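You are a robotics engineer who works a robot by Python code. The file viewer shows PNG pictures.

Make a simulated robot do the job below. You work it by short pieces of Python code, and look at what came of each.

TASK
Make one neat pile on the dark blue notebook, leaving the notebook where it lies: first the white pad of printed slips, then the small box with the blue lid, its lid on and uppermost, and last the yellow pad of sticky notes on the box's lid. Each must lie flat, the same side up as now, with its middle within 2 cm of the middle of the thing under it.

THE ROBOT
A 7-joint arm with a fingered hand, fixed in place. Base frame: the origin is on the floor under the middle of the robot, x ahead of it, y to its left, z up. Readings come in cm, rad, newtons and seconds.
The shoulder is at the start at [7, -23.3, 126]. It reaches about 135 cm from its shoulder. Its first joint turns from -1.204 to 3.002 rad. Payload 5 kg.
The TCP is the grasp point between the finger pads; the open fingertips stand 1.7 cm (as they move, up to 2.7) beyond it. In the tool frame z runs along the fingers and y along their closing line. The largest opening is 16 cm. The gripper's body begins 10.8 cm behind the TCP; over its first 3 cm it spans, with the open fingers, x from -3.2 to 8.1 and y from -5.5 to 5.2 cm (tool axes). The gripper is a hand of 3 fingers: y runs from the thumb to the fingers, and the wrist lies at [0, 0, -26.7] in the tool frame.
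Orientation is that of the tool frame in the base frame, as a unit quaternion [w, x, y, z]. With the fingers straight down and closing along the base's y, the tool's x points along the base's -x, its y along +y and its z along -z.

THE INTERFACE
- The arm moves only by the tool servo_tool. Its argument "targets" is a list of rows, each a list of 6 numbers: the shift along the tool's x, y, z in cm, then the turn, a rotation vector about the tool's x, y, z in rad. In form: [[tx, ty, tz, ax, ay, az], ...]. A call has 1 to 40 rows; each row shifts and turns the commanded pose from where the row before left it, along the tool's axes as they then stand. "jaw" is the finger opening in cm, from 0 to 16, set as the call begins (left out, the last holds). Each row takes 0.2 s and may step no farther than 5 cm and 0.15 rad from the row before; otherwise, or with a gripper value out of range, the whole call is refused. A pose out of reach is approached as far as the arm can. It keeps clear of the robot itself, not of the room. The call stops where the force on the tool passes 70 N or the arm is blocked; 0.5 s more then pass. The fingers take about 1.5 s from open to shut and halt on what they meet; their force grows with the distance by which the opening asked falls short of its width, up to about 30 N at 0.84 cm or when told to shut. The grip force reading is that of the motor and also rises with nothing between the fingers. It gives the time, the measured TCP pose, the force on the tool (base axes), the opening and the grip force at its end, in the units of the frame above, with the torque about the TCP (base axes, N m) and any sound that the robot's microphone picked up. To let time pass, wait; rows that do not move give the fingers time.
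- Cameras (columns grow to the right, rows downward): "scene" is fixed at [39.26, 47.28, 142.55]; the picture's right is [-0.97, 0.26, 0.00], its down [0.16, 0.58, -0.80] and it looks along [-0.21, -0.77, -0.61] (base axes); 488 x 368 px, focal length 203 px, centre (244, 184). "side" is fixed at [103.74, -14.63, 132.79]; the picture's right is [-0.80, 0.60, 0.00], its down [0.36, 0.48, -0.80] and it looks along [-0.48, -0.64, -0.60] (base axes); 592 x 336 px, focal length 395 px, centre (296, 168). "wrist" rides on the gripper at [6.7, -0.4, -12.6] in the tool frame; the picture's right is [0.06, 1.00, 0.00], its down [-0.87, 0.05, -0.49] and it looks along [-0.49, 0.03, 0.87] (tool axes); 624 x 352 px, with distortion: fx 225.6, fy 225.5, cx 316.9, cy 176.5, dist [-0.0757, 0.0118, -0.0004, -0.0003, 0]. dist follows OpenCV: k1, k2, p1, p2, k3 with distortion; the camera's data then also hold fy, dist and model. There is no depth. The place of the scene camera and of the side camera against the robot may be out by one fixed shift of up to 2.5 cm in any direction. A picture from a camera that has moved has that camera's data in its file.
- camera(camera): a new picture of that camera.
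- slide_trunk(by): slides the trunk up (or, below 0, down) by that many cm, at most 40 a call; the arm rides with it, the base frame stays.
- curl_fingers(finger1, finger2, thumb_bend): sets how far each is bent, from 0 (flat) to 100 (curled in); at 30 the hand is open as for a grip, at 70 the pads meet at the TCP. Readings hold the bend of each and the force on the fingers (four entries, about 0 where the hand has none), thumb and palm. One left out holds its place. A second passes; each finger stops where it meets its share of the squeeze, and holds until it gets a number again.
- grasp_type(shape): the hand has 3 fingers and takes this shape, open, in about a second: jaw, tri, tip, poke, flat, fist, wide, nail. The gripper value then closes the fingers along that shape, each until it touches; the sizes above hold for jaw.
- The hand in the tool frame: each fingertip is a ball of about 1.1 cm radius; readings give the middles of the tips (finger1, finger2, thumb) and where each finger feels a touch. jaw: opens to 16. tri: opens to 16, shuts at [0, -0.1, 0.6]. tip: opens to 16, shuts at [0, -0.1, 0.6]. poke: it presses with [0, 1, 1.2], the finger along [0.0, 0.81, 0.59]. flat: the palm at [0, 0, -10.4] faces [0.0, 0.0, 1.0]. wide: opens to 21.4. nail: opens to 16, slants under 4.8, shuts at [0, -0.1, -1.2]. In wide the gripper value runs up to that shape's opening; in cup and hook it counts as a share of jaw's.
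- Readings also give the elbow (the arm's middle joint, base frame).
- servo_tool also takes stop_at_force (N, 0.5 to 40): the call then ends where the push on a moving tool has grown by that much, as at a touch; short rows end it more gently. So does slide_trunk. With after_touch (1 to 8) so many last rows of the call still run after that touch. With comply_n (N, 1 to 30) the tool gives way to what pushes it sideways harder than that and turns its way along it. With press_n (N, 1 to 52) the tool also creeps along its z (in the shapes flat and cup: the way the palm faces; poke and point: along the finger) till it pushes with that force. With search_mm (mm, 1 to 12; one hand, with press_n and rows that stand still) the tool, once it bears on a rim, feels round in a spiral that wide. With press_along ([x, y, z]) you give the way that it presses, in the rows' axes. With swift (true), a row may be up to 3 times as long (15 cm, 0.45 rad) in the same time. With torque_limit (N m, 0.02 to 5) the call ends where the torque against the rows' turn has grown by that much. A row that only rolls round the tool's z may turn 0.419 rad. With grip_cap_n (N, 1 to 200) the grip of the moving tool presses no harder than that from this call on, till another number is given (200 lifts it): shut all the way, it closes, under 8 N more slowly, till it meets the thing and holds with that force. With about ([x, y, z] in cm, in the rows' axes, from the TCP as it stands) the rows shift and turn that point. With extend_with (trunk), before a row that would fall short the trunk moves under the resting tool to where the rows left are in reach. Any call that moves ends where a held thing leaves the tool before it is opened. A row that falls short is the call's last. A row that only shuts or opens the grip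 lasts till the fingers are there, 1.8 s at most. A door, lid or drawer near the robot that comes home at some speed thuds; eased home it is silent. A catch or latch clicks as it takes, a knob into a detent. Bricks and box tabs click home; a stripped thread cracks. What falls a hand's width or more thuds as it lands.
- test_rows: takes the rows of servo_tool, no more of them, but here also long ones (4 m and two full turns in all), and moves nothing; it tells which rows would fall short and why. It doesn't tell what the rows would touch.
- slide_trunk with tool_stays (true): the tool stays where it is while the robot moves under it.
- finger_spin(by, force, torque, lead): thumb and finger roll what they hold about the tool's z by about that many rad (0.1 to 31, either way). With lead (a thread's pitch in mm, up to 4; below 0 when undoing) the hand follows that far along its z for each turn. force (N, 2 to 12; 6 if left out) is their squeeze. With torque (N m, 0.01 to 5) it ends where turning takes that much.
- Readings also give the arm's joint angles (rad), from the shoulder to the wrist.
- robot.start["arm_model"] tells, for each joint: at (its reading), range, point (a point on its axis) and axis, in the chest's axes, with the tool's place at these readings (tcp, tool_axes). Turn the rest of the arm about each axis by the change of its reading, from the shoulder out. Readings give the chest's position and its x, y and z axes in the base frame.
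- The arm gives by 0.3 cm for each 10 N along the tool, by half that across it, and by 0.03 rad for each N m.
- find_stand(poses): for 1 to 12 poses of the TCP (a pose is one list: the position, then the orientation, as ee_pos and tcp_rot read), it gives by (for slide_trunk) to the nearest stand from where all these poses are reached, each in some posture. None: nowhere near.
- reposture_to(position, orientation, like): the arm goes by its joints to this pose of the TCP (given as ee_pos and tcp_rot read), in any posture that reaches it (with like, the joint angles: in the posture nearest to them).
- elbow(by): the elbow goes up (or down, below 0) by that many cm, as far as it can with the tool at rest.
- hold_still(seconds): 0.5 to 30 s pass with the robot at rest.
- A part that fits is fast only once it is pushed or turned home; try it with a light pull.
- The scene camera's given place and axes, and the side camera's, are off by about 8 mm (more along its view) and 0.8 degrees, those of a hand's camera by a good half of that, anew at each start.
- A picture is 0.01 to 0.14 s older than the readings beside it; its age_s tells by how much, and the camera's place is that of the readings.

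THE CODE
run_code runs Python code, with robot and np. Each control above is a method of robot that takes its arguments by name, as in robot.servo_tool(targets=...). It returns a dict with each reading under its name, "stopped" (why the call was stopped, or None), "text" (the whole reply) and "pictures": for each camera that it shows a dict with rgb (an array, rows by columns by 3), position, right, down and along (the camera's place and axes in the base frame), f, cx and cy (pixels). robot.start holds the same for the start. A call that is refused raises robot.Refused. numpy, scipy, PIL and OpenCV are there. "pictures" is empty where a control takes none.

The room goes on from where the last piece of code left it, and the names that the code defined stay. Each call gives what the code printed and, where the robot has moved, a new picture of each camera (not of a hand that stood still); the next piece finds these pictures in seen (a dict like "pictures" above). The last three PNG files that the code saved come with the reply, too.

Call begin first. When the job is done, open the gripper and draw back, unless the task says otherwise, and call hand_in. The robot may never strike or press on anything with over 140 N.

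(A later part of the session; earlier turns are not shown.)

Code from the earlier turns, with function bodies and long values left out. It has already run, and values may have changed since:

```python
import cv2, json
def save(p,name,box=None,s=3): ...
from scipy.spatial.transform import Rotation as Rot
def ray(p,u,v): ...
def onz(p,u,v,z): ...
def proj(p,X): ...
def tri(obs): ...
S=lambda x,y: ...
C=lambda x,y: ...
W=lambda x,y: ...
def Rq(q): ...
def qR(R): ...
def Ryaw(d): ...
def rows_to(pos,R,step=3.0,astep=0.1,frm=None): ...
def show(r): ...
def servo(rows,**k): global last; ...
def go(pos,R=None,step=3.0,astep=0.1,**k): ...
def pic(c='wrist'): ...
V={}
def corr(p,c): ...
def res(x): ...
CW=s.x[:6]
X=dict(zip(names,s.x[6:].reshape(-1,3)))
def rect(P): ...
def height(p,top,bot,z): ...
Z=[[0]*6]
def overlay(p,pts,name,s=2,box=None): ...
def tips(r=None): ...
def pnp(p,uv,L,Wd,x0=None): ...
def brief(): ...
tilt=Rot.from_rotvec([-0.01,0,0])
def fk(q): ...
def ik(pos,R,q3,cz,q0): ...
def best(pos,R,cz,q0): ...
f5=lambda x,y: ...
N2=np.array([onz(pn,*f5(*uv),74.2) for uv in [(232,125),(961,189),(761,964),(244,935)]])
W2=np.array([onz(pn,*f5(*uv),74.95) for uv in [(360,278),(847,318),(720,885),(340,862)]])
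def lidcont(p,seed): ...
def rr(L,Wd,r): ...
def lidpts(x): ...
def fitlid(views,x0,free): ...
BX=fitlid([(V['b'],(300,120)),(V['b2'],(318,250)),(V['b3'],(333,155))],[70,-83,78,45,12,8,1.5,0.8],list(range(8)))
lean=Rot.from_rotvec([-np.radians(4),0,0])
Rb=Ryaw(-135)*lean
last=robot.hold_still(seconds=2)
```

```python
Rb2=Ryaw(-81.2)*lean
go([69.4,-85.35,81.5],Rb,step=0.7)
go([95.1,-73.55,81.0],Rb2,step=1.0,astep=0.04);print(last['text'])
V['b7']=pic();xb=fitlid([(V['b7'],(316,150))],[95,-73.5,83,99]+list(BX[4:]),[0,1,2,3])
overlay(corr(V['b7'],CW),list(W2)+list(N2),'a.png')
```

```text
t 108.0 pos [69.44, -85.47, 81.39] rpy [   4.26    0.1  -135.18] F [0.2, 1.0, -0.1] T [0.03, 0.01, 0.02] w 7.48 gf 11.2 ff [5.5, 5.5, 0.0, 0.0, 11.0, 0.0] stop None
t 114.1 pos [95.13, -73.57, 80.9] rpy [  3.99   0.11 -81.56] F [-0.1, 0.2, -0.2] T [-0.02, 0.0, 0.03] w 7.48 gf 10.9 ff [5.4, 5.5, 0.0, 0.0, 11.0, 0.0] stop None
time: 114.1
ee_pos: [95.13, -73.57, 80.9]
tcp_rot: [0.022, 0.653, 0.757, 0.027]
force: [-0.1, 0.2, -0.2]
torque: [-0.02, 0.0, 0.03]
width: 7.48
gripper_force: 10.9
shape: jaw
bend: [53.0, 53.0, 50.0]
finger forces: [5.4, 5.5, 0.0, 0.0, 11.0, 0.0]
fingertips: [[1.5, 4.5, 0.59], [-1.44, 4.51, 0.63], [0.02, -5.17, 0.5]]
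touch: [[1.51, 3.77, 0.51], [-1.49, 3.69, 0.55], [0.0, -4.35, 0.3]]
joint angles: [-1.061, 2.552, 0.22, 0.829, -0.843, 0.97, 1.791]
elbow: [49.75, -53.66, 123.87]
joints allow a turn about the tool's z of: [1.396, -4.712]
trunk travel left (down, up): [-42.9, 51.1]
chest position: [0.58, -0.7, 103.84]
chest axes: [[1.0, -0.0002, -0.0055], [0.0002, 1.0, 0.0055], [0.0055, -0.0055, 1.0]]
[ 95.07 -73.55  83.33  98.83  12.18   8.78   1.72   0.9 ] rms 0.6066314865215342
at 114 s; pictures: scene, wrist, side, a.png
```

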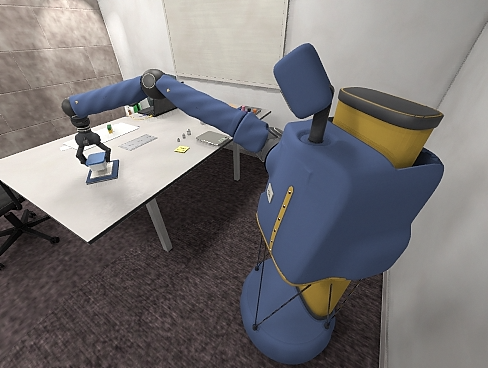

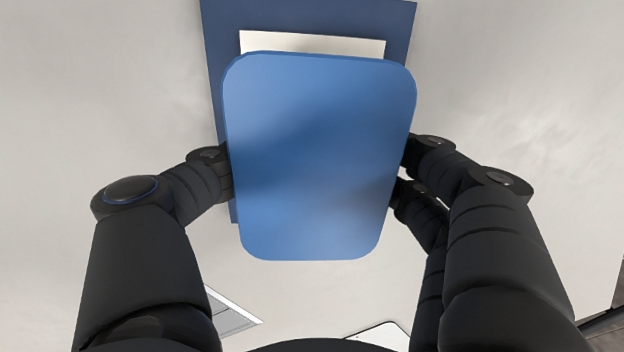

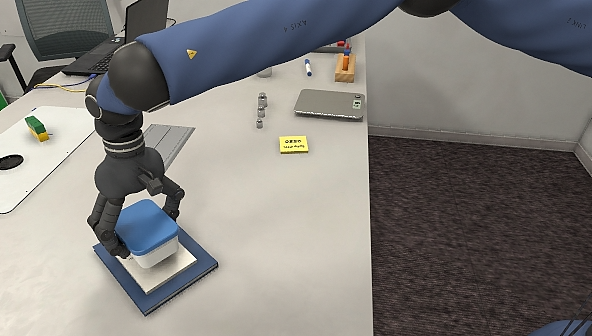

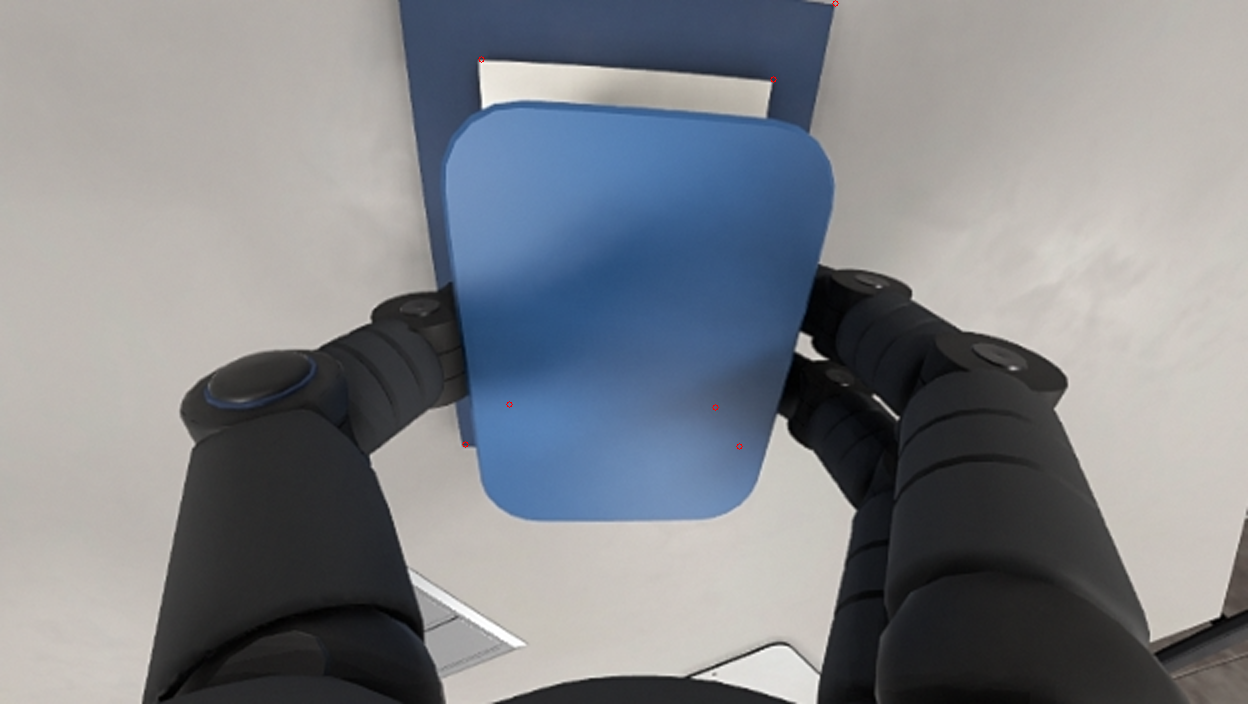

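```python
go([95.1,-73.6,79.0],Rb2,step=0.4)
go([95.1,-73.6,77.4],Rb2,step=0.08,stop_at_force=3.5)
last=robot.hold_still(seconds=1);show(last);brief()
save(pic('side'),'a.png',(80,180,230,320),7)
```

```text
t 115.6 pos [95.02, -73.77, 79.07] rpy [  3.57  -0.12 -80.83] F [0.4, 0.0, -0.8] T [0.0, -0.03, 0.01] w 7.48 gf 11.2 ff [5.5, 5.4, 0.0, 0.0, 11.0, 0.0] stop None
t 119.0 pos [95.07, -73.45, 78.37] rpy [  3.73  -0.13 -81.  ] F [-1.0, -0.8, -0.5] T [-0.02, -0.04, -0.01] w 7.47 gf 10.7 ff [5.4, 5.7, 0.0, 0.1, 11.1, 0.0] stop stopped in row 15: the force on the tool changed by as much as was asked; the commanded pose now lies on the row's line, as far along as the tool got
t 120.0 pos [95.06, -73.46, 78.37] rpy [  3.73  -0.13 -81.  ] F [0.2, 0.4, 1.3] T [0.05, -0.04, 0.0] w 7.47 gf 11.2 ff [5.4, 5.8, 0.0, 0.0, 11.1, 0.0] stop None
   tips [[1.5, 4.5, 0.59], [-1.44, 4.51, 0.63], [0.0, -5.3, 0.37]] touch [[1.49, 3.69, 0.43], [-1.5, 3.74, 0.46], [0.01, -4.28, 0.17]] meanF [-0.03, -0.02, 1.38]
at 120 s; pictures: scene, wrist, side, a.png
```

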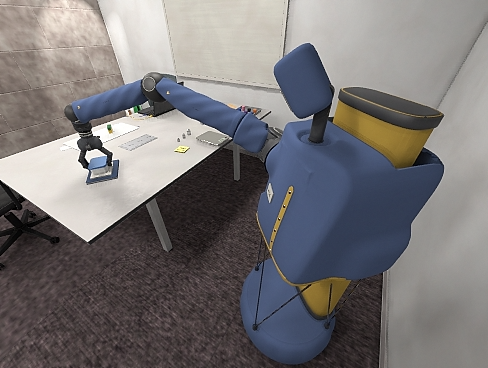

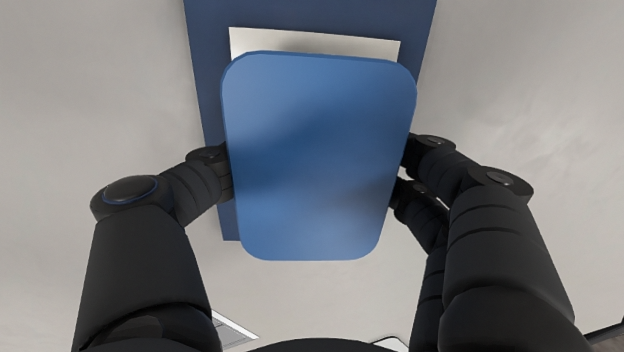

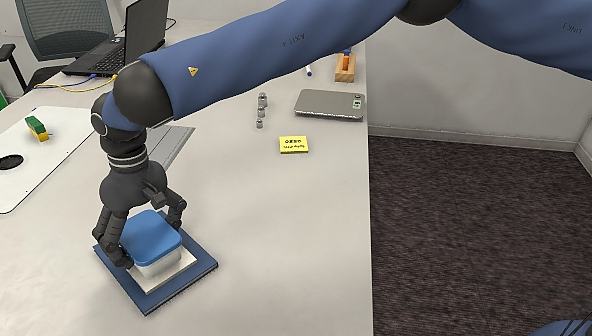

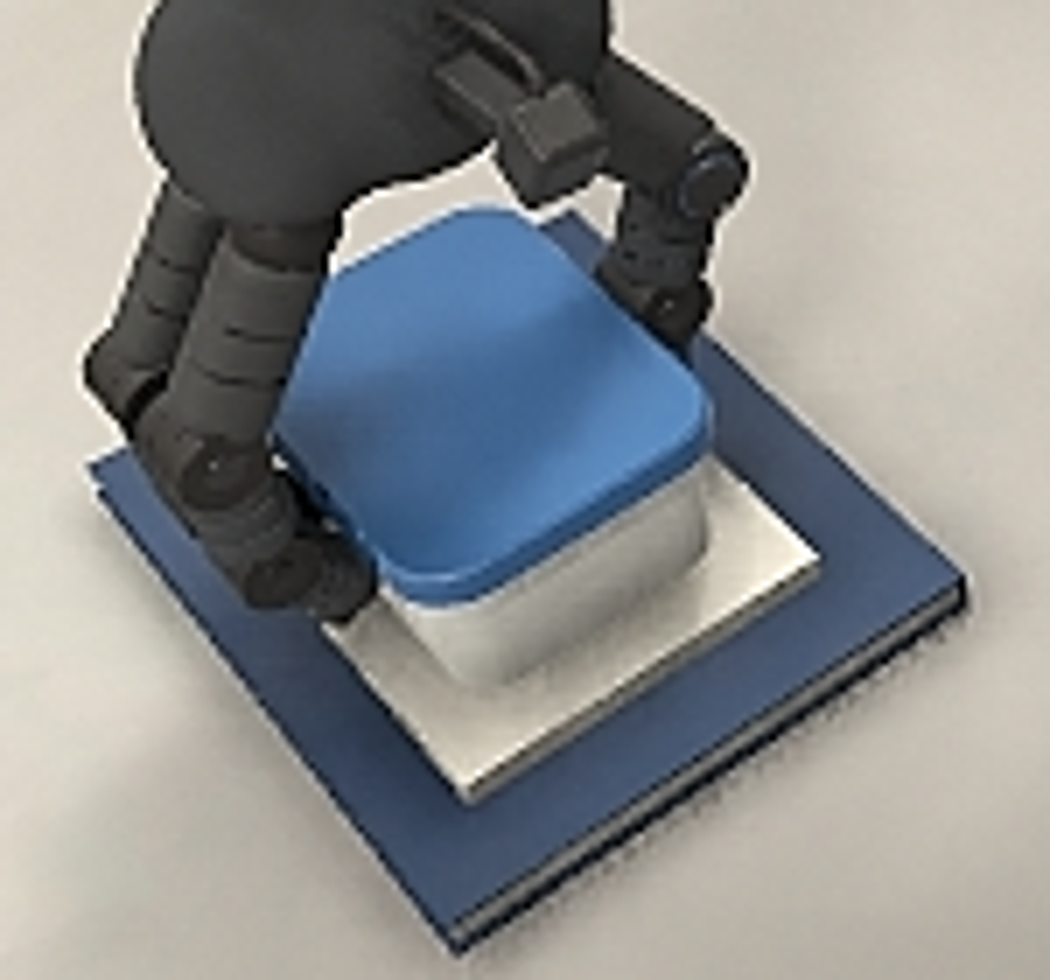

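```python
servo(Z*3,jaw=8.6);servo(Z*5,jaw=13)
if last['width']>12:
    go([95.0,-73.5,85],Rb2,step=0.8)
    go([92,-71,92],Rb2,step=1.5)
    V['p1']=pic();xp=fitlid([(V['p1'],tuple(proj(corr(V['p1'],CW),[95,-73.5,80.6])[0]))],[95,-73.5,80.6,99]+list(BX[4:]),[0,1,2,3])
    overlay(corr(V['p1'],CW),list(W2)+list(N2),'a.png')
```

```text
t 121.3 pos [95.06, -73.46, 78.34] rpy [  3.55  -0.28 -80.84] F [0.6, -0.5, -0.6] T [0.02, 0.02, -0.05] w 8.56 gf 0.0 ff [0.1, 0.0, 0.1, 0.1, 0.0, 0.1] stop None
t 123.3 pos [95.06, -73.46, 78.34] rpy [  3.55  -0.28 -80.84] F [-0.1, 0.2, 0.5] T [0.01, -0.01, -0.02] w 12.69 gf 0.1 ff [0.1, 0.0, 0.0, 0.0, 0.1, 0.1] stop None
t 125.5 pos [94.97, -73.58, 84.89] rpy [  4.4    0.15 -81.31] F [0.3, 0.3, 0.4] T [0.0, 0.01, -0.01] w 12.69 gf 0.1 ff [0.0, 0.0, 0.1, 0.1, 0.0, 0.0] stop None
t 127.2 pos [91.98, -71.04, 91.92] rpy [  4.4    0.16 -81.4 ] F [0.2, 0.4, 0.3] T [0.01, 0.0, -0.02] w 12.69 gf 0.0 ff [0.0, 0.0, 0.1, 0.0, 0.1, 0.0] stop None
[ 95.15 -73.47  81.66  99.82  12.18   8.78   1.72   0.9 ] rms 0.8191889477517954
at 127 s; pictures: scene, wrist, side, a.png
```

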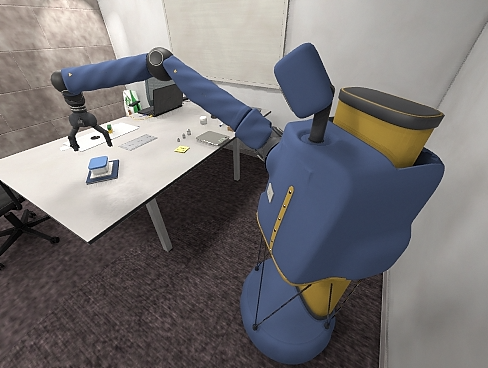

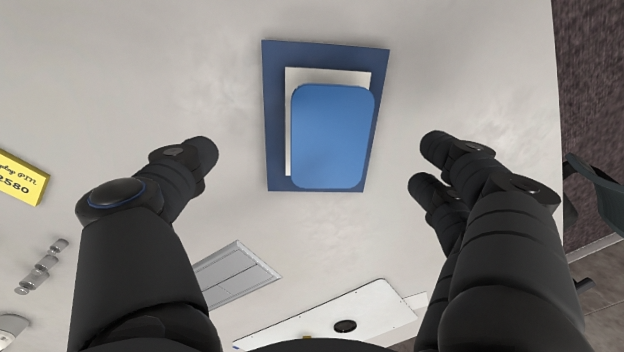

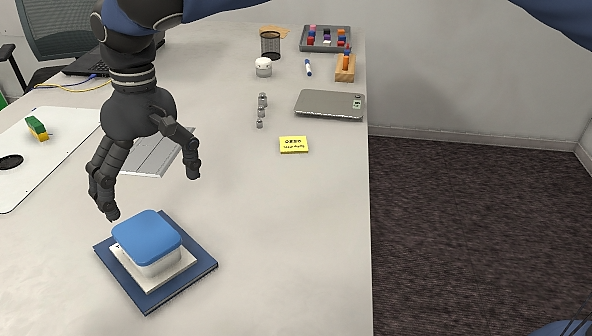

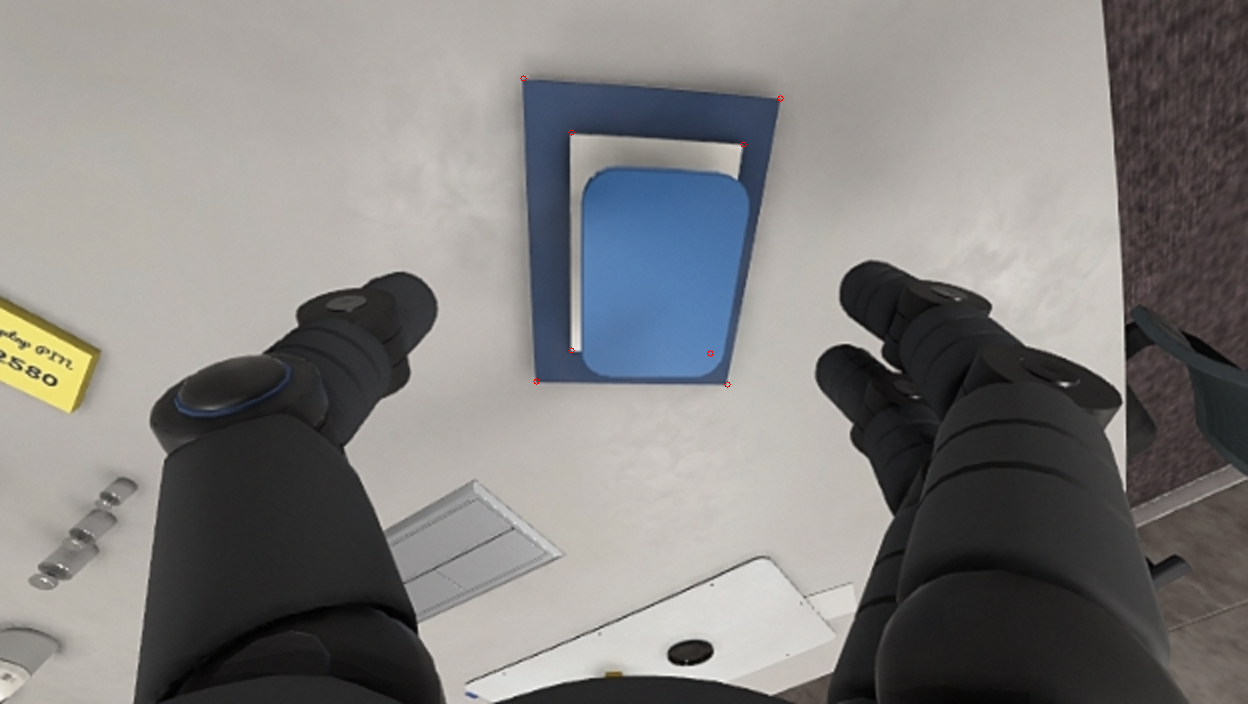

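```python
tgt=np.array([95.1,-73.5,82.5])
for cz in (104,108,111):
  for ln in (0,2,3):
    for yw in (8.8,):
        R=Rot.from_euler('y',-ln,degrees=True)*Ryaw(yw)
        q,m,e=best(tgt,R,cz,np.array(last['joint angles']));print(cz,ln,yw,q,m,round(e,4))
Ry=Ryaw(-32.3)*tilt
go([75,-80,92],Ryaw(-55),step=3)
last=robot.slide_trunk(by=5,tool_stays=True);show(last)
go([48.6,-90.5,86],Ry,step=2.5)
go([48.6,-90.5,79],Ry,step=1.5,jaw=11)
V['y2']=pic();overlay(corr(V['y2'],CW),[X['y%d'%i] for i in (1,2,3,4)]+list(tips()),'a.png')
print(last['joint angles'],last['elbow'])
```

```text
104 0 8.8 [-1.16  2.62  0.18  0.64 -0.97  1.12  0.08] -0.054 0.0
104 2 8.8 [-1.16  2.58  0.32  0.63 -1.11  1.01 -0.04] -0.015 0.0
104 3 8.8 [-1.15  2.56  0.36  0.67 -1.1   0.96 -0.02] 0.007 0.0
108 0 8.8 [-1.18  2.6   0.22  0.68 -0.93  1.07  0.12] -0.032 0.0
108 2 8.8 [-1.15  2.56  0.26  0.74 -0.91  0.99  0.14] 0.002 0.0
108 3 8.8 [-1.13  2.55  0.28  0.77 -0.9   0.95  0.15] 0.018 0.0
111 0 8.8 [-1.18  2.59  0.16  0.74 -0.76  1.05  0.27] -0.027 0.0
111 2 8.8 [-1.15  2.56  0.2   0.8  -0.76  0.98  0.28] 0.002 0.0
111 3 8.8 [-1.14  2.55  0.21  0.82 -0.75  0.95  0.28] 0.015 0.0
t 129.1 pos [74.99, -79.95, 92.14] rpy [ -0.16   0.3  -55.18] F [0.1, 0.5, 0.7] T [-0.01, -0.02, 0.01] w 12.7 gf 0.1 ff [0.0, 0.0, 0.0, 0.0, 0.0, 0.1] stop None
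t 130.2 pos [75.0, -79.9, 92.08] rpy [ -0.46   0.15 -55.18] F [0.5, -0.4, 0.3] T [0.0, 0.03, 0.02] w 12.7 gf 0.0 ff [0.0, 0.0, 0.0, 0.0, 0.0, 0.0] stop None
t 133.0 pos [48.44, -90.56, 85.92] rpy [  0.65  -0.17 -31.94] F [0.0, -0.1, 0.6] T [-0.03, -0.01, -0.01] w 12.7 gf 0.0 ff [0.1, 0.0, 0.0, 0.0, 0.0, 0.1] stop None
t 135.2 pos [48.88, -90.62, 78.99] rpy [  0.52   0.27 -32.63] F [-0.4, 0.0, 0.1] T [0.03, -0.02, 0.03] w 10.95 gf 0.1 ff [0.0, 0.1, 0.0, 0.0, 0.0, 0.1] stop None
[-0.138, 2.136, -0.538, 1.607, -0.85, 0.538, 0.689] [14.09, -71.71, 136.55]
at 135 s; pictures: scene, wrist, side, a.png
```

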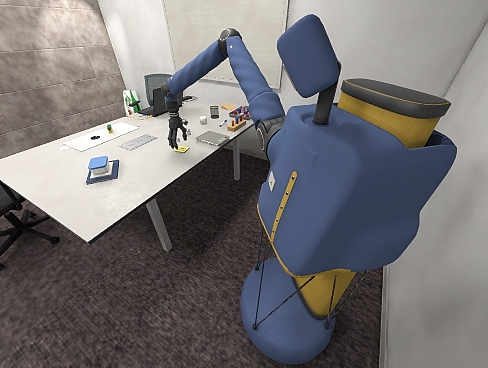

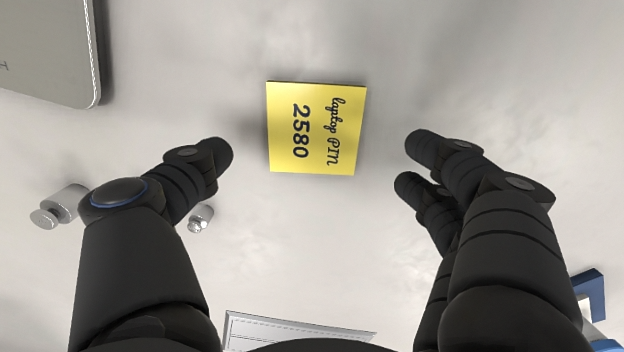

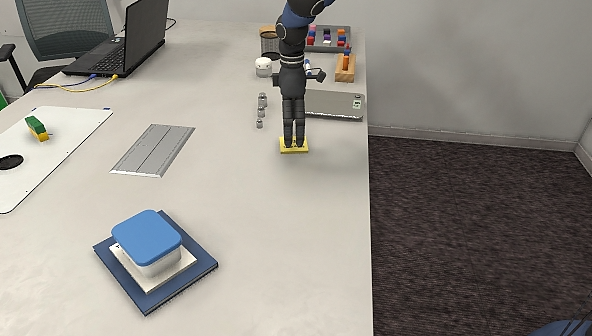

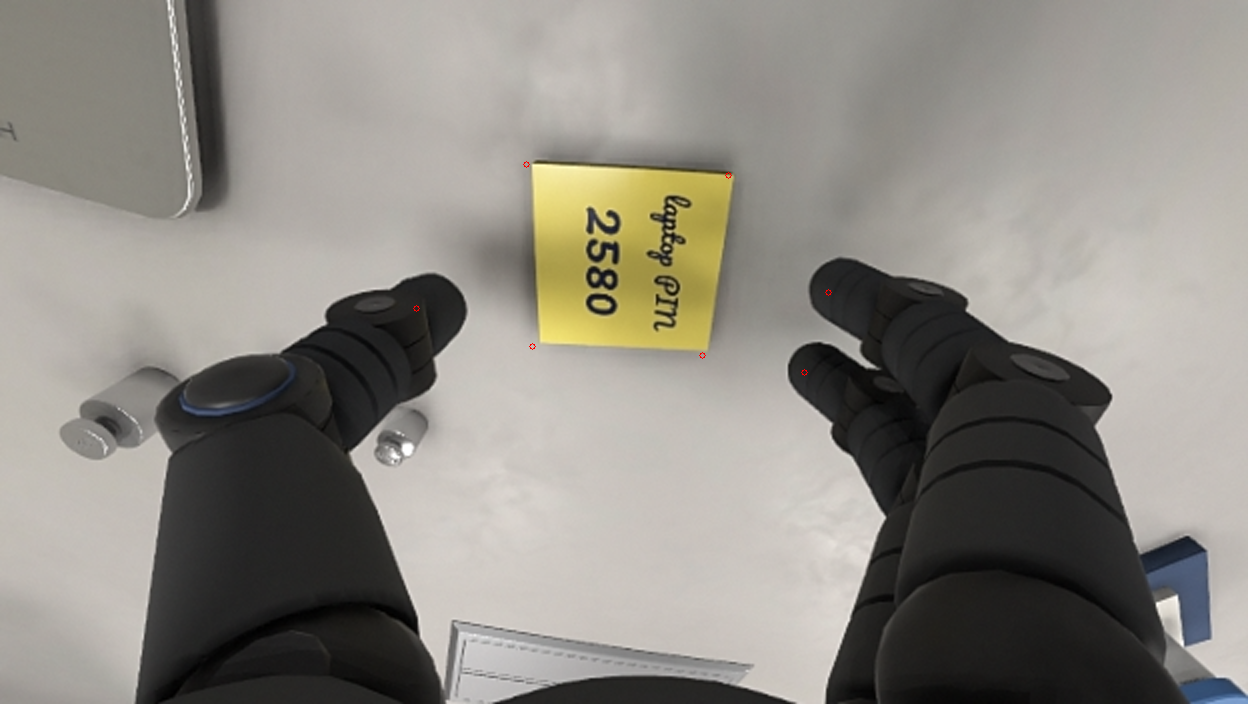

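```python
xy=pnp(V['y2'],np.array([(540,342),(533,163),(733,174),(709,350)])/2,7.6,7.6,[48.6,-90.5,74,0,0,-32])
py=corr(V['y2'],CW);Y2=np.array([onz(py,u/2,v/2,74.0) for u,v in [(540,342),(533,163),(733,174),(709,350)]]);rect(Y2)
yc=Y2.mean(0)
Ry=Ryaw(-32.3)*Rot.from_rotvec([-0.014,0,0])
go([yc[0],yc[1],75.8],Ry,step=0.6,jaw=10.2)
go([yc[0],yc[1],74.2],Ry,step=0.08,stop_at_force=4);print(tips())
```

```text
[ 48.7  -90.28  73.71   0.03  -1.1  -31.81] res 0.37381368552348704
[[ 49.93 -95.51  73.78]
 [ 43.47 -91.51  73.63]
 [ 47.48 -85.05  73.64]
 [ 53.93 -89.06  73.78]]
 centre [ 48.63 -90.24  74.  ] sides [7.5  7.44 7.5  7.57] ang [ 147.69   58.2   -31.3  -121.82]
t 136.8 pos [48.68, -90.15, 75.78] rpy [  0.76  -0.14 -32.16] F [0.1, 0.0, 0.3] T [-0.01, -0.03, 0.0] w 10.19 gf 0.1 ff [0.0, 0.0, 0.1, 0.0, 0.0, 0.0] stop None
t 140.8 pos [48.65, -90.3, 74.77] rpy [  0.65  -0.17 -32.16] F [-0.5, 1.2, 0.7] T [-0.02, 0.05, -0.01] w 10.19 gf 0.0 ff [0.0, 0.0, 0.1, 0.0, 0.5, 0.0] stop stopped in row 17: the force on the tool changed by as much as was asked; the commanded pose now lies on the row's line, as far along as the tool got
[[ 50.6  -84.19  74.18]
 [ 53.2  -85.89  74.21]
 [ 45.32 -95.62  74.26]]
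at 141 s; pictures: scene, wrist, side
```

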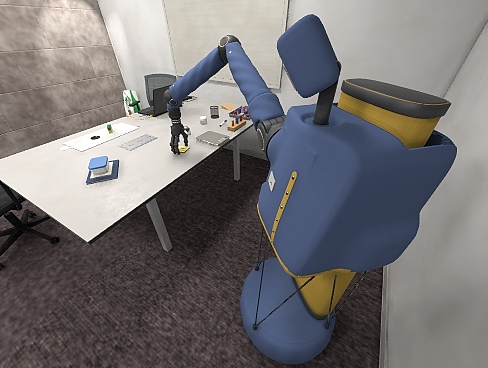

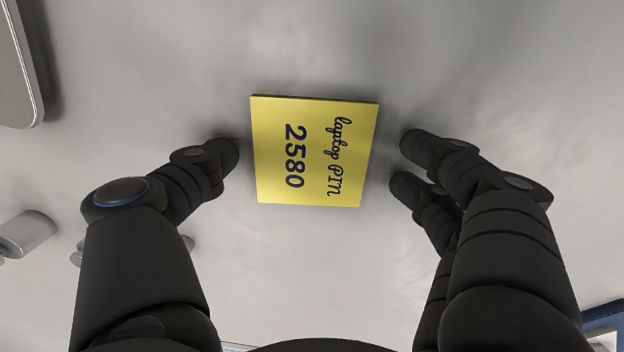

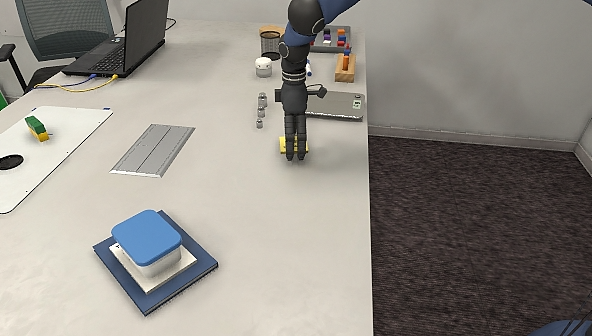

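```python
servo(Z*5,press_n=2);print(tips())
servo(Z*12,jaw=0,grip_cap_n=3.5,press_n=2);brief();print(tips())
```

```text
t 141.9 pos [48.6, -90.3, 74.76] rpy [  0.5   -0.09 -31.94] F [-0.8, 0.2, 2.7] T [0.03, 0.04, 0.02] w 10.15 gf 0.0 ff [0.9, 0.7, 0.0, 0.1, 1.5, 0.0] stop None
[[ 50.59 -84.32  74.21]
 [ 53.13 -85.87  74.19]
 [ 45.29 -95.63  74.26]]
t 144.6 pos [48.63, -90.32, 74.82] rpy [  0.61  -0.06 -32.16] F [0.1, 1.3, 1.6] T [0.04, -0.04, 0.01] w 7.13 gf 3.7 ff [1.4, 2.2, 0.0, 0.0, 3.5, 0.1] stop None
   tips [[1.55, 4.34, 0.56], [-1.51, 4.4, 0.62], [-0.03, -4.97, 0.47]] touch [[1.47, 3.58, 1.05], [-1.5, 3.68, 1.05], [0.12, -4.46, 1.11]] meanF [-0.34, -0.21, 2.33]
[[ 49.63 -85.82  74.3 ]
 [ 52.25 -87.39  74.25]
 [ 46.01 -94.54  74.3 ]]
at 145 s; pictures: scene, wrist, side
```

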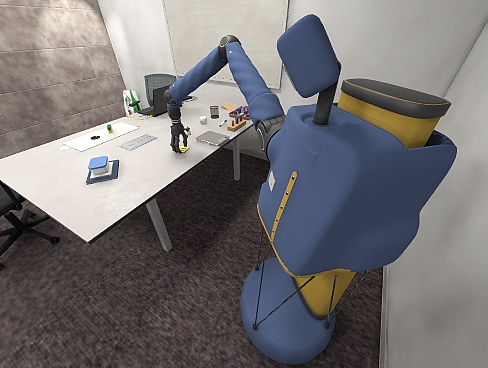

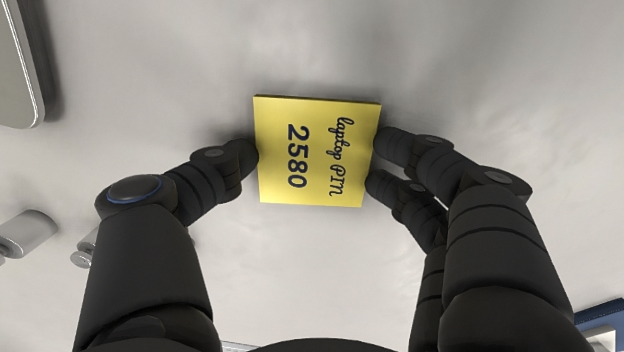

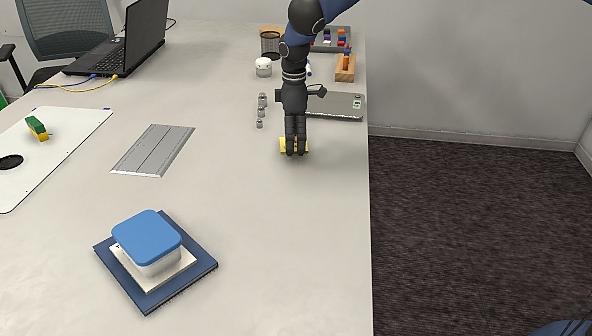

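```python
servo([[0,0,-0.1,0,0,0]]*5+[[0,0,-0.15,0,0,0]]*4+Z*3);brief()
last=robot.hold_still(seconds=5);show(last);brief()
V['y3']=pic();save(V['y3'],'a.png',(200,60,440,240),5)
```

```text
t 147.2 pos [48.45, -90.35, 75.86] rpy [  0.61  -0.06 -32.16] F [0.4, 0.2, -1.5] T [0.02, -0.03, -0.01] w 7.13 gf 3.4 ff [1.0, 1.4, 0.0, 0.1, 2.5, 0.0] stop None
   tips [[1.55, 4.34, 0.56], [-1.51, 4.4, 0.62], [-0.03, -4.97, 0.47]] touch [[1.54, 3.47, 1.01], [-1.49, 3.56, 0.98], [-0.01, -4.1, 0.87]] meanF [-0.04, 0.17, -0.39]
t 152.2 pos [48.45, -90.34, 75.85] rpy [  0.61  -0.06 -32.16] F [0.1, -0.3, -0.2] T [0.03, 0.01, -0.01] w 7.13 gf 3.6 ff [1.0, 1.4, 0.0, 0.1, 2.5, 0.0] stop None
   tips [[1.55, 4.34, 0.56], [-1.51, 4.4, 0.62], [-0.03, -4.97, 0.47]] touch [[1.5, 3.52, 1.0], [-1.47, 3.51, 1.04], [0.02, -4.08, 0.96]] meanF [0.09, -0.1, -0.4]
at 152 s; pictures: scene, wrist, side, a.png
```

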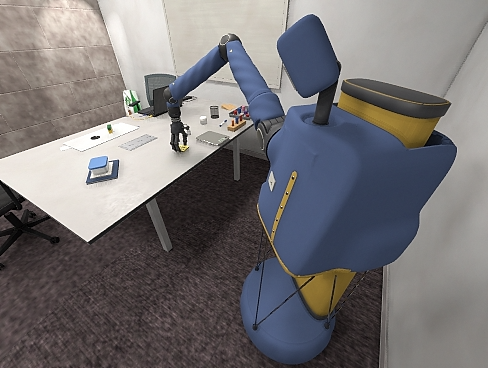

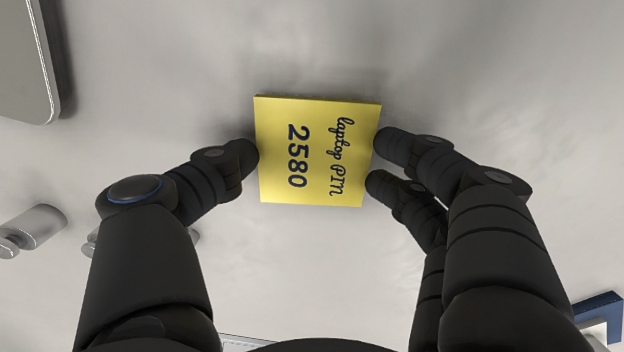

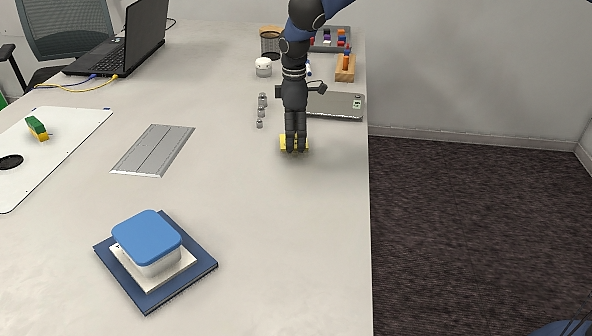

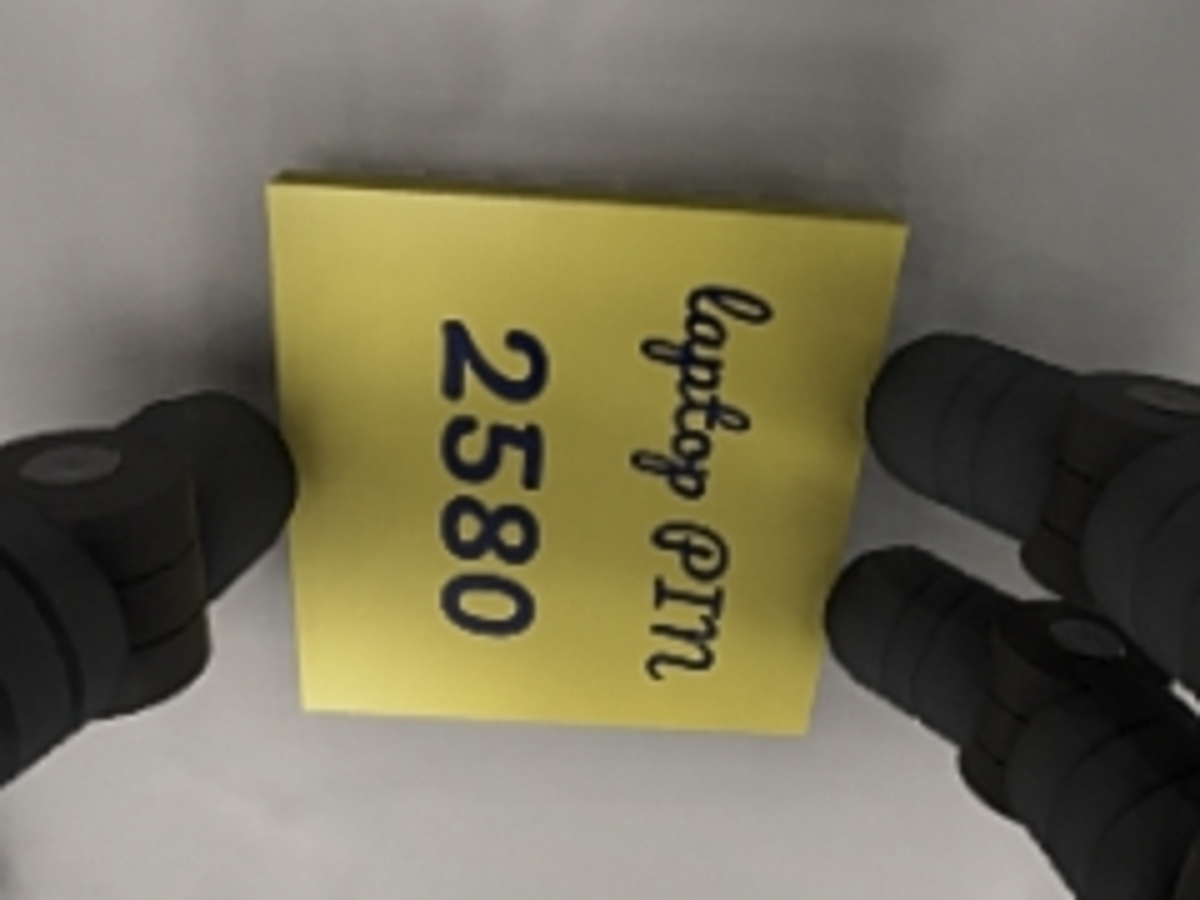

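```python
ty=Rot.from_rotvec([-0.012,0,0])
xy=pnp(V['y3'],[(200+x/5,60+y/5) for x,y in [(302,710),(267,184),(907,227),(807,735)]],7.6,7.6,[48.6,-90.5,75,0,0,-32])
off=Rq(last['tcp_rot']).inv().apply(xy[:3]-np.array(last['ee_pos']));print('pad in tool',off)
go([49.2,-89.8,77],Ry,step=0.25)
r=go([64,-82,77],Ryaw(-12)*ty,step=0.7,astep=0.02);brief()
if not r['stopped'] and abs(r['width']-7.13)<0.2:
    go([78,-75,77],Ryaw(8.6)*ty,step=0.7,astep=0.02);brief()
print(last['joint angles'])
Rf=Rot.from_euler('y',-2.5,degrees=True)*Ryaw(8.6)*ty
rws=rows_to([79,-75,84.3],Rf,2)+rows_to([95.1,-73.4,84.3],Rf,2,frm=(np.array([79,-75,84.3]),Rf))+[[0,0,2,0,0,0]]
print(robot.test_rows(targets=rws)['text'])
```

```text
[ 48.85 -90.27  74.94  -0.31   0.24 -32.02] res 0.22160725832515027
[[ 50.06 -95.51  74.94]
 [ 43.62 -91.48  74.97]
 [ 47.65 -85.04  74.93]
 [ 54.09 -89.06  74.9 ]]
pad in tool [-0.3   0.26  0.92]
t 153.7 pos [49.23, -89.72, 77.01] rpy [  0.8    0.11 -32.41] F [0.2, 0.3, -0.7] T [0.0, -0.02, -0.02] w 7.13 gf 3.2 ff [1.1, 1.4, 0.0, 0.1, 2.5, 0.0] stop None
t 157.1 pos [57.26, -85.45, 77.06] rpy [  1.01   0.19 -21.2 ] F [-0.7, 0.2, -0.2] T [0.0, -0.02, 0.0] w 5.35 gf 0.0 ff [0.0, 0.0, 0.1, 0.0, 0.1, 0.0] stop stopped in row 15: the held thing left the tool; the commanded pose is now the measured one
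   tips [[1.56, 3.66, 0.55], [-1.58, 3.47, 0.65], [-0.01, -3.95, 0.53]] touch None meanF None
[-0.367, 2.143, -0.297, 1.58, -0.831, 0.534, 0.611]
every row is in reach
fingertips at the last pose, as now bent (base frame): [[93.2, -70.2, 81.7], [96.2, -69.8, 81.8], [95.8, -77.3, 81.8]]
at 157 s; pictures: scene, wrist, side
```

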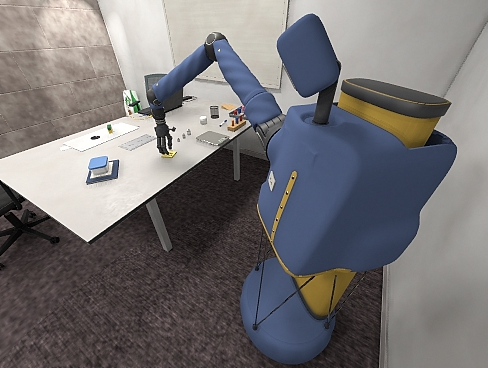

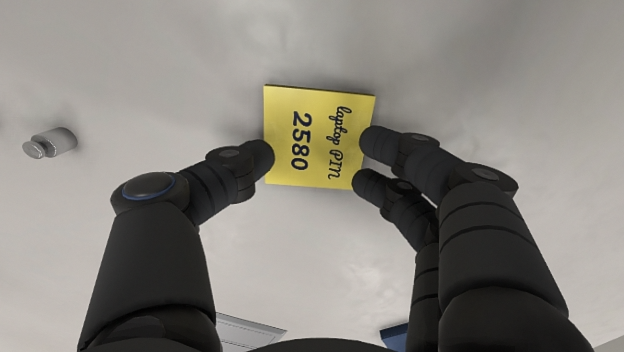

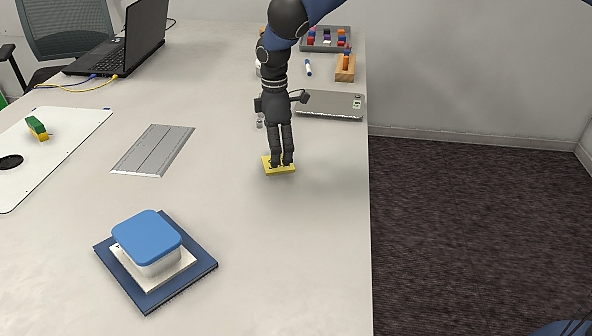

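```python
servo([[0,0,-0.5,0,0,0]]*4+Z*2,jaw=10.2)
V['y4']=pic()
def ycorn(p):
    im=cv2.resize(np.asarray(p['rgb']).astype(np.uint8),None,fx=4,fy=4,interpolation=cv2.INTER_CUBIC).astype(int)
    m=(((im[...,0]+im[...,1])/2-im[...,2]>45)&(im[...,1]>115)).astype(np.uint8)
    cs=cv2.findContours(m,cv2.RETR_EXTERNAL,cv2.CHAIN_APPROX_NONE)[0]
    c=min([c for c in cs if cv2.contourArea(c)>8000],key=lambda c:np.linalg.norm(c[:,0].mean(0)/4-[316,150]))[:,0]
    s=c[:,0]+c[:,1];d=c[:,0]-c[:,1]
    return (np.array([c[np.argmin(d)],c[np.argmin(s)],c[np.argmax(d)],c[np.argmax(s)]])+0.5)/4
uv=ycorn(V['y4']);print(uv)
xy=pnp(V['y4'],uv,7.6,7.6,[56,-86,74,0,0,-22])
py=corr(V['y4'],CW);Y2=np.array([onz(py,u,v,73.85) for u,v in uv]);rect(Y2)
overlay(py,Y2,'a.png',4,(200,40,440,240))
```

```text
t 160.1 pos [57.26, -85.57, 79.06] rpy [  0.99   0.3  -21.31] F [0.1, 0.7, 0.0] T [-0.01, 0.0, -0.02] w 9.97 gf 0.1 ff [0.1, 0.1, 0.0, 0.1, 0.0, 0.0] stop None
[[269.62 171.38]
 [269.88  82.62]
 [369.38  92.12]
 [352.38 178.12]]
[ 57.53 -85.42  73.82  -0.33  -0.1  -23.08] res 0.2792454858195015
[[ 59.54 -90.4   73.85]
 [ 52.54 -87.42  73.83]
 [ 55.52 -80.43  73.79]
 [ 62.52 -83.41  73.8 ]]
 centre [ 57.52 -85.42  73.85] sides [7.58 7.58 7.61 7.58] ang [ 156.8    67.25  -23.24 -113.02]
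at 160 s; pictures: scene, wrist, side, a.png
```

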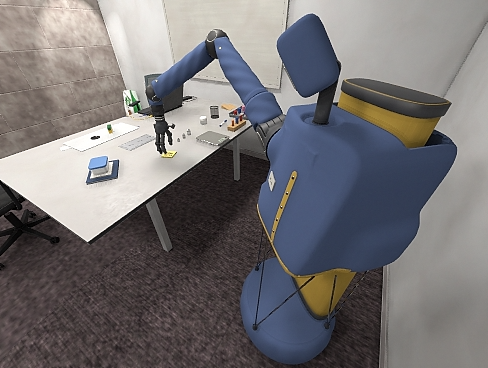

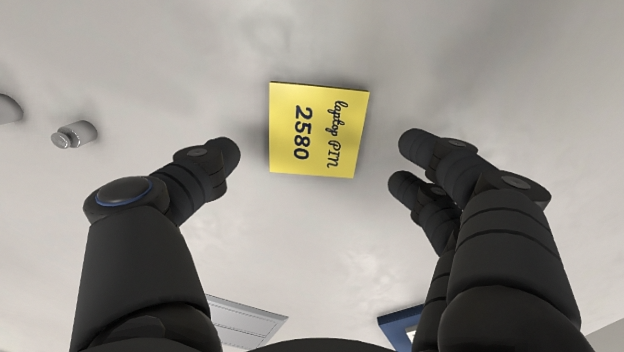

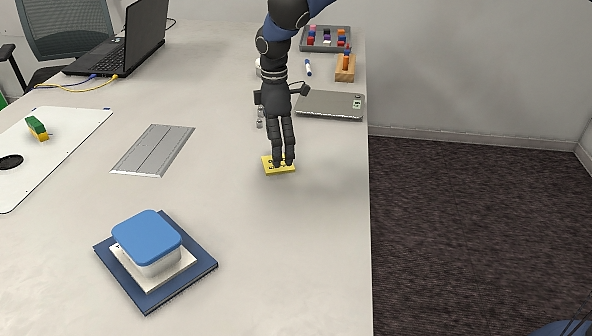

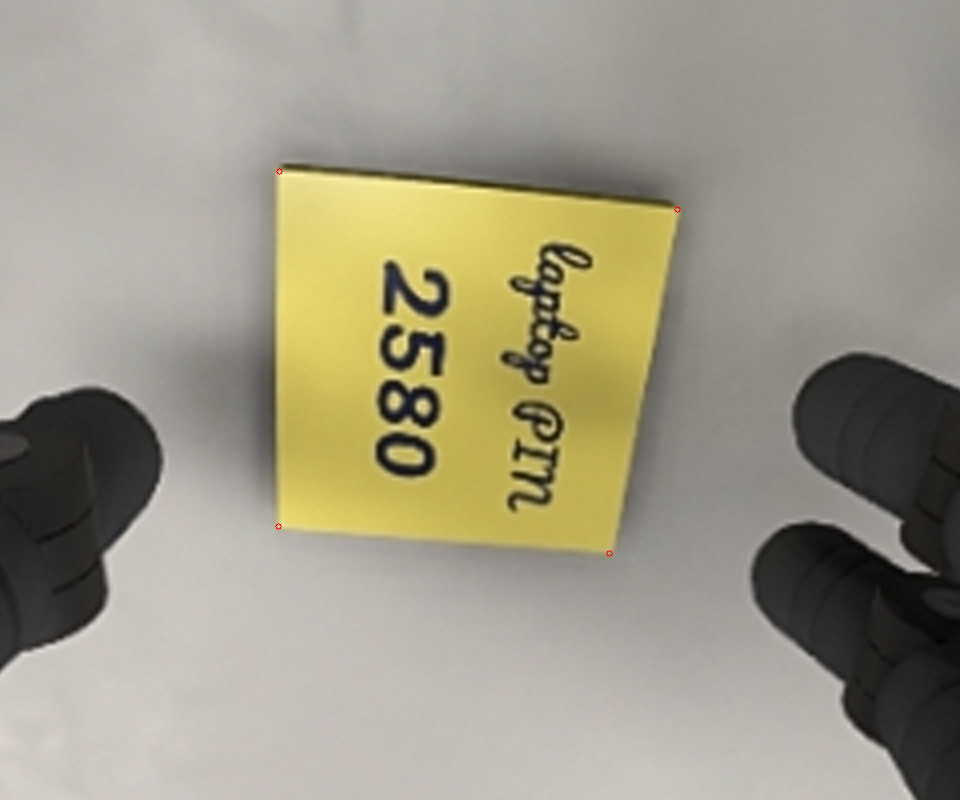

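```python
yc=Y2.mean(0)
Ry=Ryaw(-23.1)*Rot.from_rotvec([-0.012,0,0])
go([yc[0],yc[1],75.6],Ry,step=0.6,jaw=9.5)
go([yc[0],yc[1],74.2],Ry,step=0.08,stop_at_force=4);print(tips())
servo(Z*10,jaw=0,grip_cap_n=3,press_n=2);brief();print(tips())
servo(Z*8,press_n=8);brief();print(tips())
```

```text
t 161.7 pos [57.74, -85.29, 75.55] rpy [  0.7    0.03 -23.07] F [-0.2, -0.8, -0.1] T [0.03, -0.01, 0.0] w 9.49 gf 0.0 ff [0.0, 0.0, 0.1, 0.0, 0.0, 0.0] stop None
t 165.2 pos [57.46, -85.48, 74.81] rpy [  0.7    0.03 -23.07] F [0.2, -0.2, 1.0] T [0.0, -0.03, -0.04] w 9.42 gf 0.1 ff [0.0, 0.1, 0.0, 0.1, 0.1, 0.0] stop stopped in row 15: the force on the tool changed by as much as was asked; the commanded pose now lies on the row's line, as far along as the tool got
[[ 58.37 -79.52  74.25]
 [ 61.18 -80.67  74.31]
 [ 55.1  -90.85  74.4 ]]
t 168.6 pos [57.49, -85.43, 74.88] rpy [  0.56   0.11 -23.07] F [-1.1, -0.5, 3.3] T [-0.1, 0.02, 0.0] w 7.1 gf 2.7 ff [1.3, 1.2, 0.0, 0.0, 4.5, 0.1] stop None
   tips [[1.43, 4.6, 0.7], [-1.5, 4.51, 0.74], [-0.03, -4.77, 0.56]] touch [[1.58, 3.7, 1.03], [-1.44, 3.81, 1.03], [0.0, -4.48, 1.25]] meanF [-0.36, -0.32, 2.28]
[[ 57.98 -80.63  74.23]
 [ 60.64 -81.86  74.18]
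 [ 55.65 -89.82  74.27]]
t 170.4 pos [57.51, -85.42, 74.87] rpy [  0.45   0.09 -23.07] F [-2.6, -0.2, 7.5] T [-0.08, 0.04, 0.0] w 7.14 gf 3.0 ff [2.4, 2.7, 0.1, 0.0, 6.6, 0.1] stop None
   tips [[1.54, 4.64, 0.66], [-1.48, 4.61, 0.59], [-0.03, -4.77, 0.56]] touch [[1.44, 4.1, 1.41], [-1.63, 4.3, 1.52], [-0.14, -4.64, 1.49]] meanF [-2.07, -0.09, 7.21]
[[ 57.91 -80.54  74.25]
 [ 60.68 -81.75  74.31]
 [ 55.67 -89.82  74.27]]
at 170 s; pictures: scene, wrist, side
```

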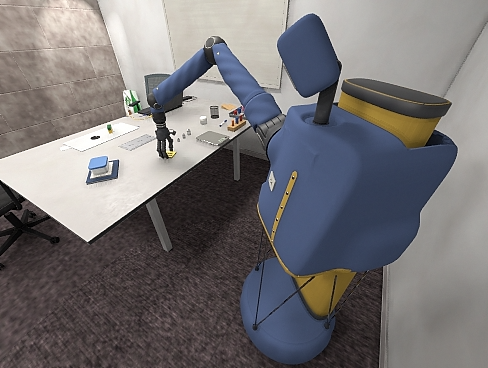

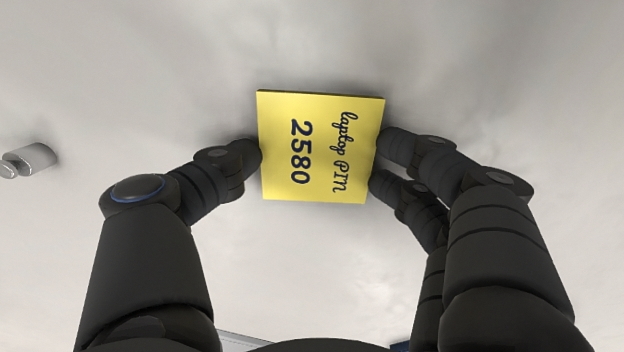

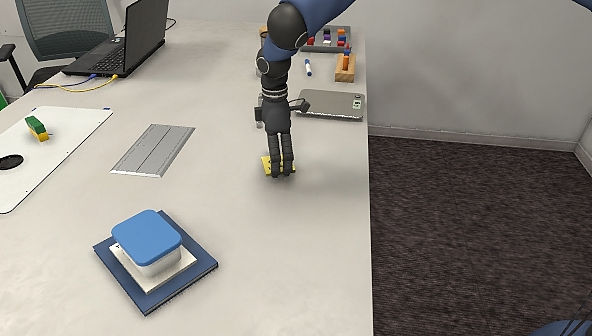

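```python
servo(Z*6,press_n=2);brief()
servo(Z*6,jaw=0,grip_cap_n=7,press_n=1.5);brief()
servo([[0,0,-0.08,0,0,0]]*7+Z*2);brief()
def held(): return (not last['stopped']) and last.get('touch') is not None and last['finger forces'][4]>0.5
for k in range(4):
    if not held():break
    servo([[-0.3,0.2,0,0,0,0.01]]*8);brief()
```

```text
t 171.8 pos [57.47, -85.4, 74.88] rpy [  0.63  -0.22 -23.07] F [-0.9, -0.8, 3.4] T [-0.06, 0.09, -0.04] w 7.14 gf 3.2 ff [1.5, 1.0, 0.0, 0.1, 4.5, 0.0] stop None
   tips [[1.54, 4.6, 0.65], [-1.51, 4.59, 0.69], [-0.03, -4.77, 0.56]] touch [[1.65, 3.87, 1.11], [-1.5, 3.8, 1.03], [0.18, -4.46, 1.23]] meanF [-0.48, -0.12, 2.89]
t 173.2 pos [57.47, -85.45, 74.85] rpy [  0.63  -0.22 -23.07] F [-1.3, 0.2, 2.3] T [-0.02, 0.0, -0.01] w 7.04 gf 5.2 ff [2.6, 2.3, 0.0, 0.1, 5.5, 0.0] stop None
   tips [[1.52, 4.59, 0.56], [-1.51, 4.64, 0.6], [-0.03, -4.77, 0.56]] touch [[1.5, 3.87, 1.13], [-1.46, 3.74, 1.0], [0.14, -4.11, 1.07]] meanF [-0.14, -0.16, 1.71]
t 175.2 pos [57.56, -85.55, 75.45] rpy [  0.68  -0.45 -23.07] F [0.4, 1.1, 2.5] T [-0.01, -0.01, 0.01] w 5.25 gf 6.8 ff [2.0, 1.9, 0.0, 0.0, 2.9, 0.0] stop None
   tips [[1.51, 3.73, 0.49], [-1.46, 3.68, 0.67], [-0.04, -3.63, 0.43]] touch [[1.62, 3.6, 1.77], [-1.49, 3.56, 1.79], [0.08, -3.74, 1.67]] meanF [0.49, 0.75, 3.01]
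t 177.2 pos [60.34, -84.99, 75.45] rpy [  0.5   -0.11 -27.77] F [-1.5, -0.3, 2.5] T [-0.03, -0.02, -0.02] w 5.2 gf 7.3 ff [1.3, 2.0, 0.1, 0.0, 4.0, 0.0] stop None
   tips [[1.51, 3.57, 0.57], [-1.49, 3.65, 0.55], [0.01, -3.62, 0.43]] touch [[1.49, 3.5, 1.77], [-1.49, 3.57, 1.69], [-0.02, -4.01, 1.78]] meanF None
t 179.1 pos [63.13, -84.87, 75.55] rpy [  0.46  -0.35 -32.05] F [-1.3, -0.1, 2.8] T [-0.02, 0.05, 0.0] w 5.2 gf 6.1 ff [2.0, 1.6, 0.0, 0.1, 4.4, 0.0] stop None
   tips [[1.51, 3.57, 0.57], [-1.49, 3.65, 0.55], [0.01, -3.62, 0.43]] touch [[1.54, 3.54, 1.74], [-1.51, 3.45, 1.67], [0.06, -3.98, 1.67]] meanF None
t 181.0 pos [66.12, -84.87, 75.5] rpy [  0.47   0.04 -36.72] F [0.4, 0.5, 1.2] T [0.02, -0.02, -0.01] w 5.22 gf 7.1 ff [1.5, 2.2, 0.1, 0.0, 3.5, 0.1] stop None
   tips [[1.51, 3.57, 0.57], [-1.49, 3.65, 0.55], [0.01, -3.62, 0.43]] touch [[1.49, 3.47, 1.83], [-1.49, 3.5, 1.7], [0.0, -3.99, 1.66]] meanF None
t 183.0 pos [68.91, -84.99, 75.48] rpy [  0.64   0.24 -41.22] F [-0.3, -0.3, 0.3] T [0.01, -0.01, 0.02] w 5.23 gf 6.9 ff [1.2, 2.1, 0.1, 0.0, 3.8, 0.1] stop None
   tips [[1.51, 3.57, 0.57], [-1.49, 3.65, 0.55], [0.01, -3.62, 0.43]] touch [[1.58, 3.52, 1.91], [-1.5, 3.53, 1.72], [-0.04, -3.94, 1.77]] meanF None
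at 183 s; pictures: scene, wrist, side
```

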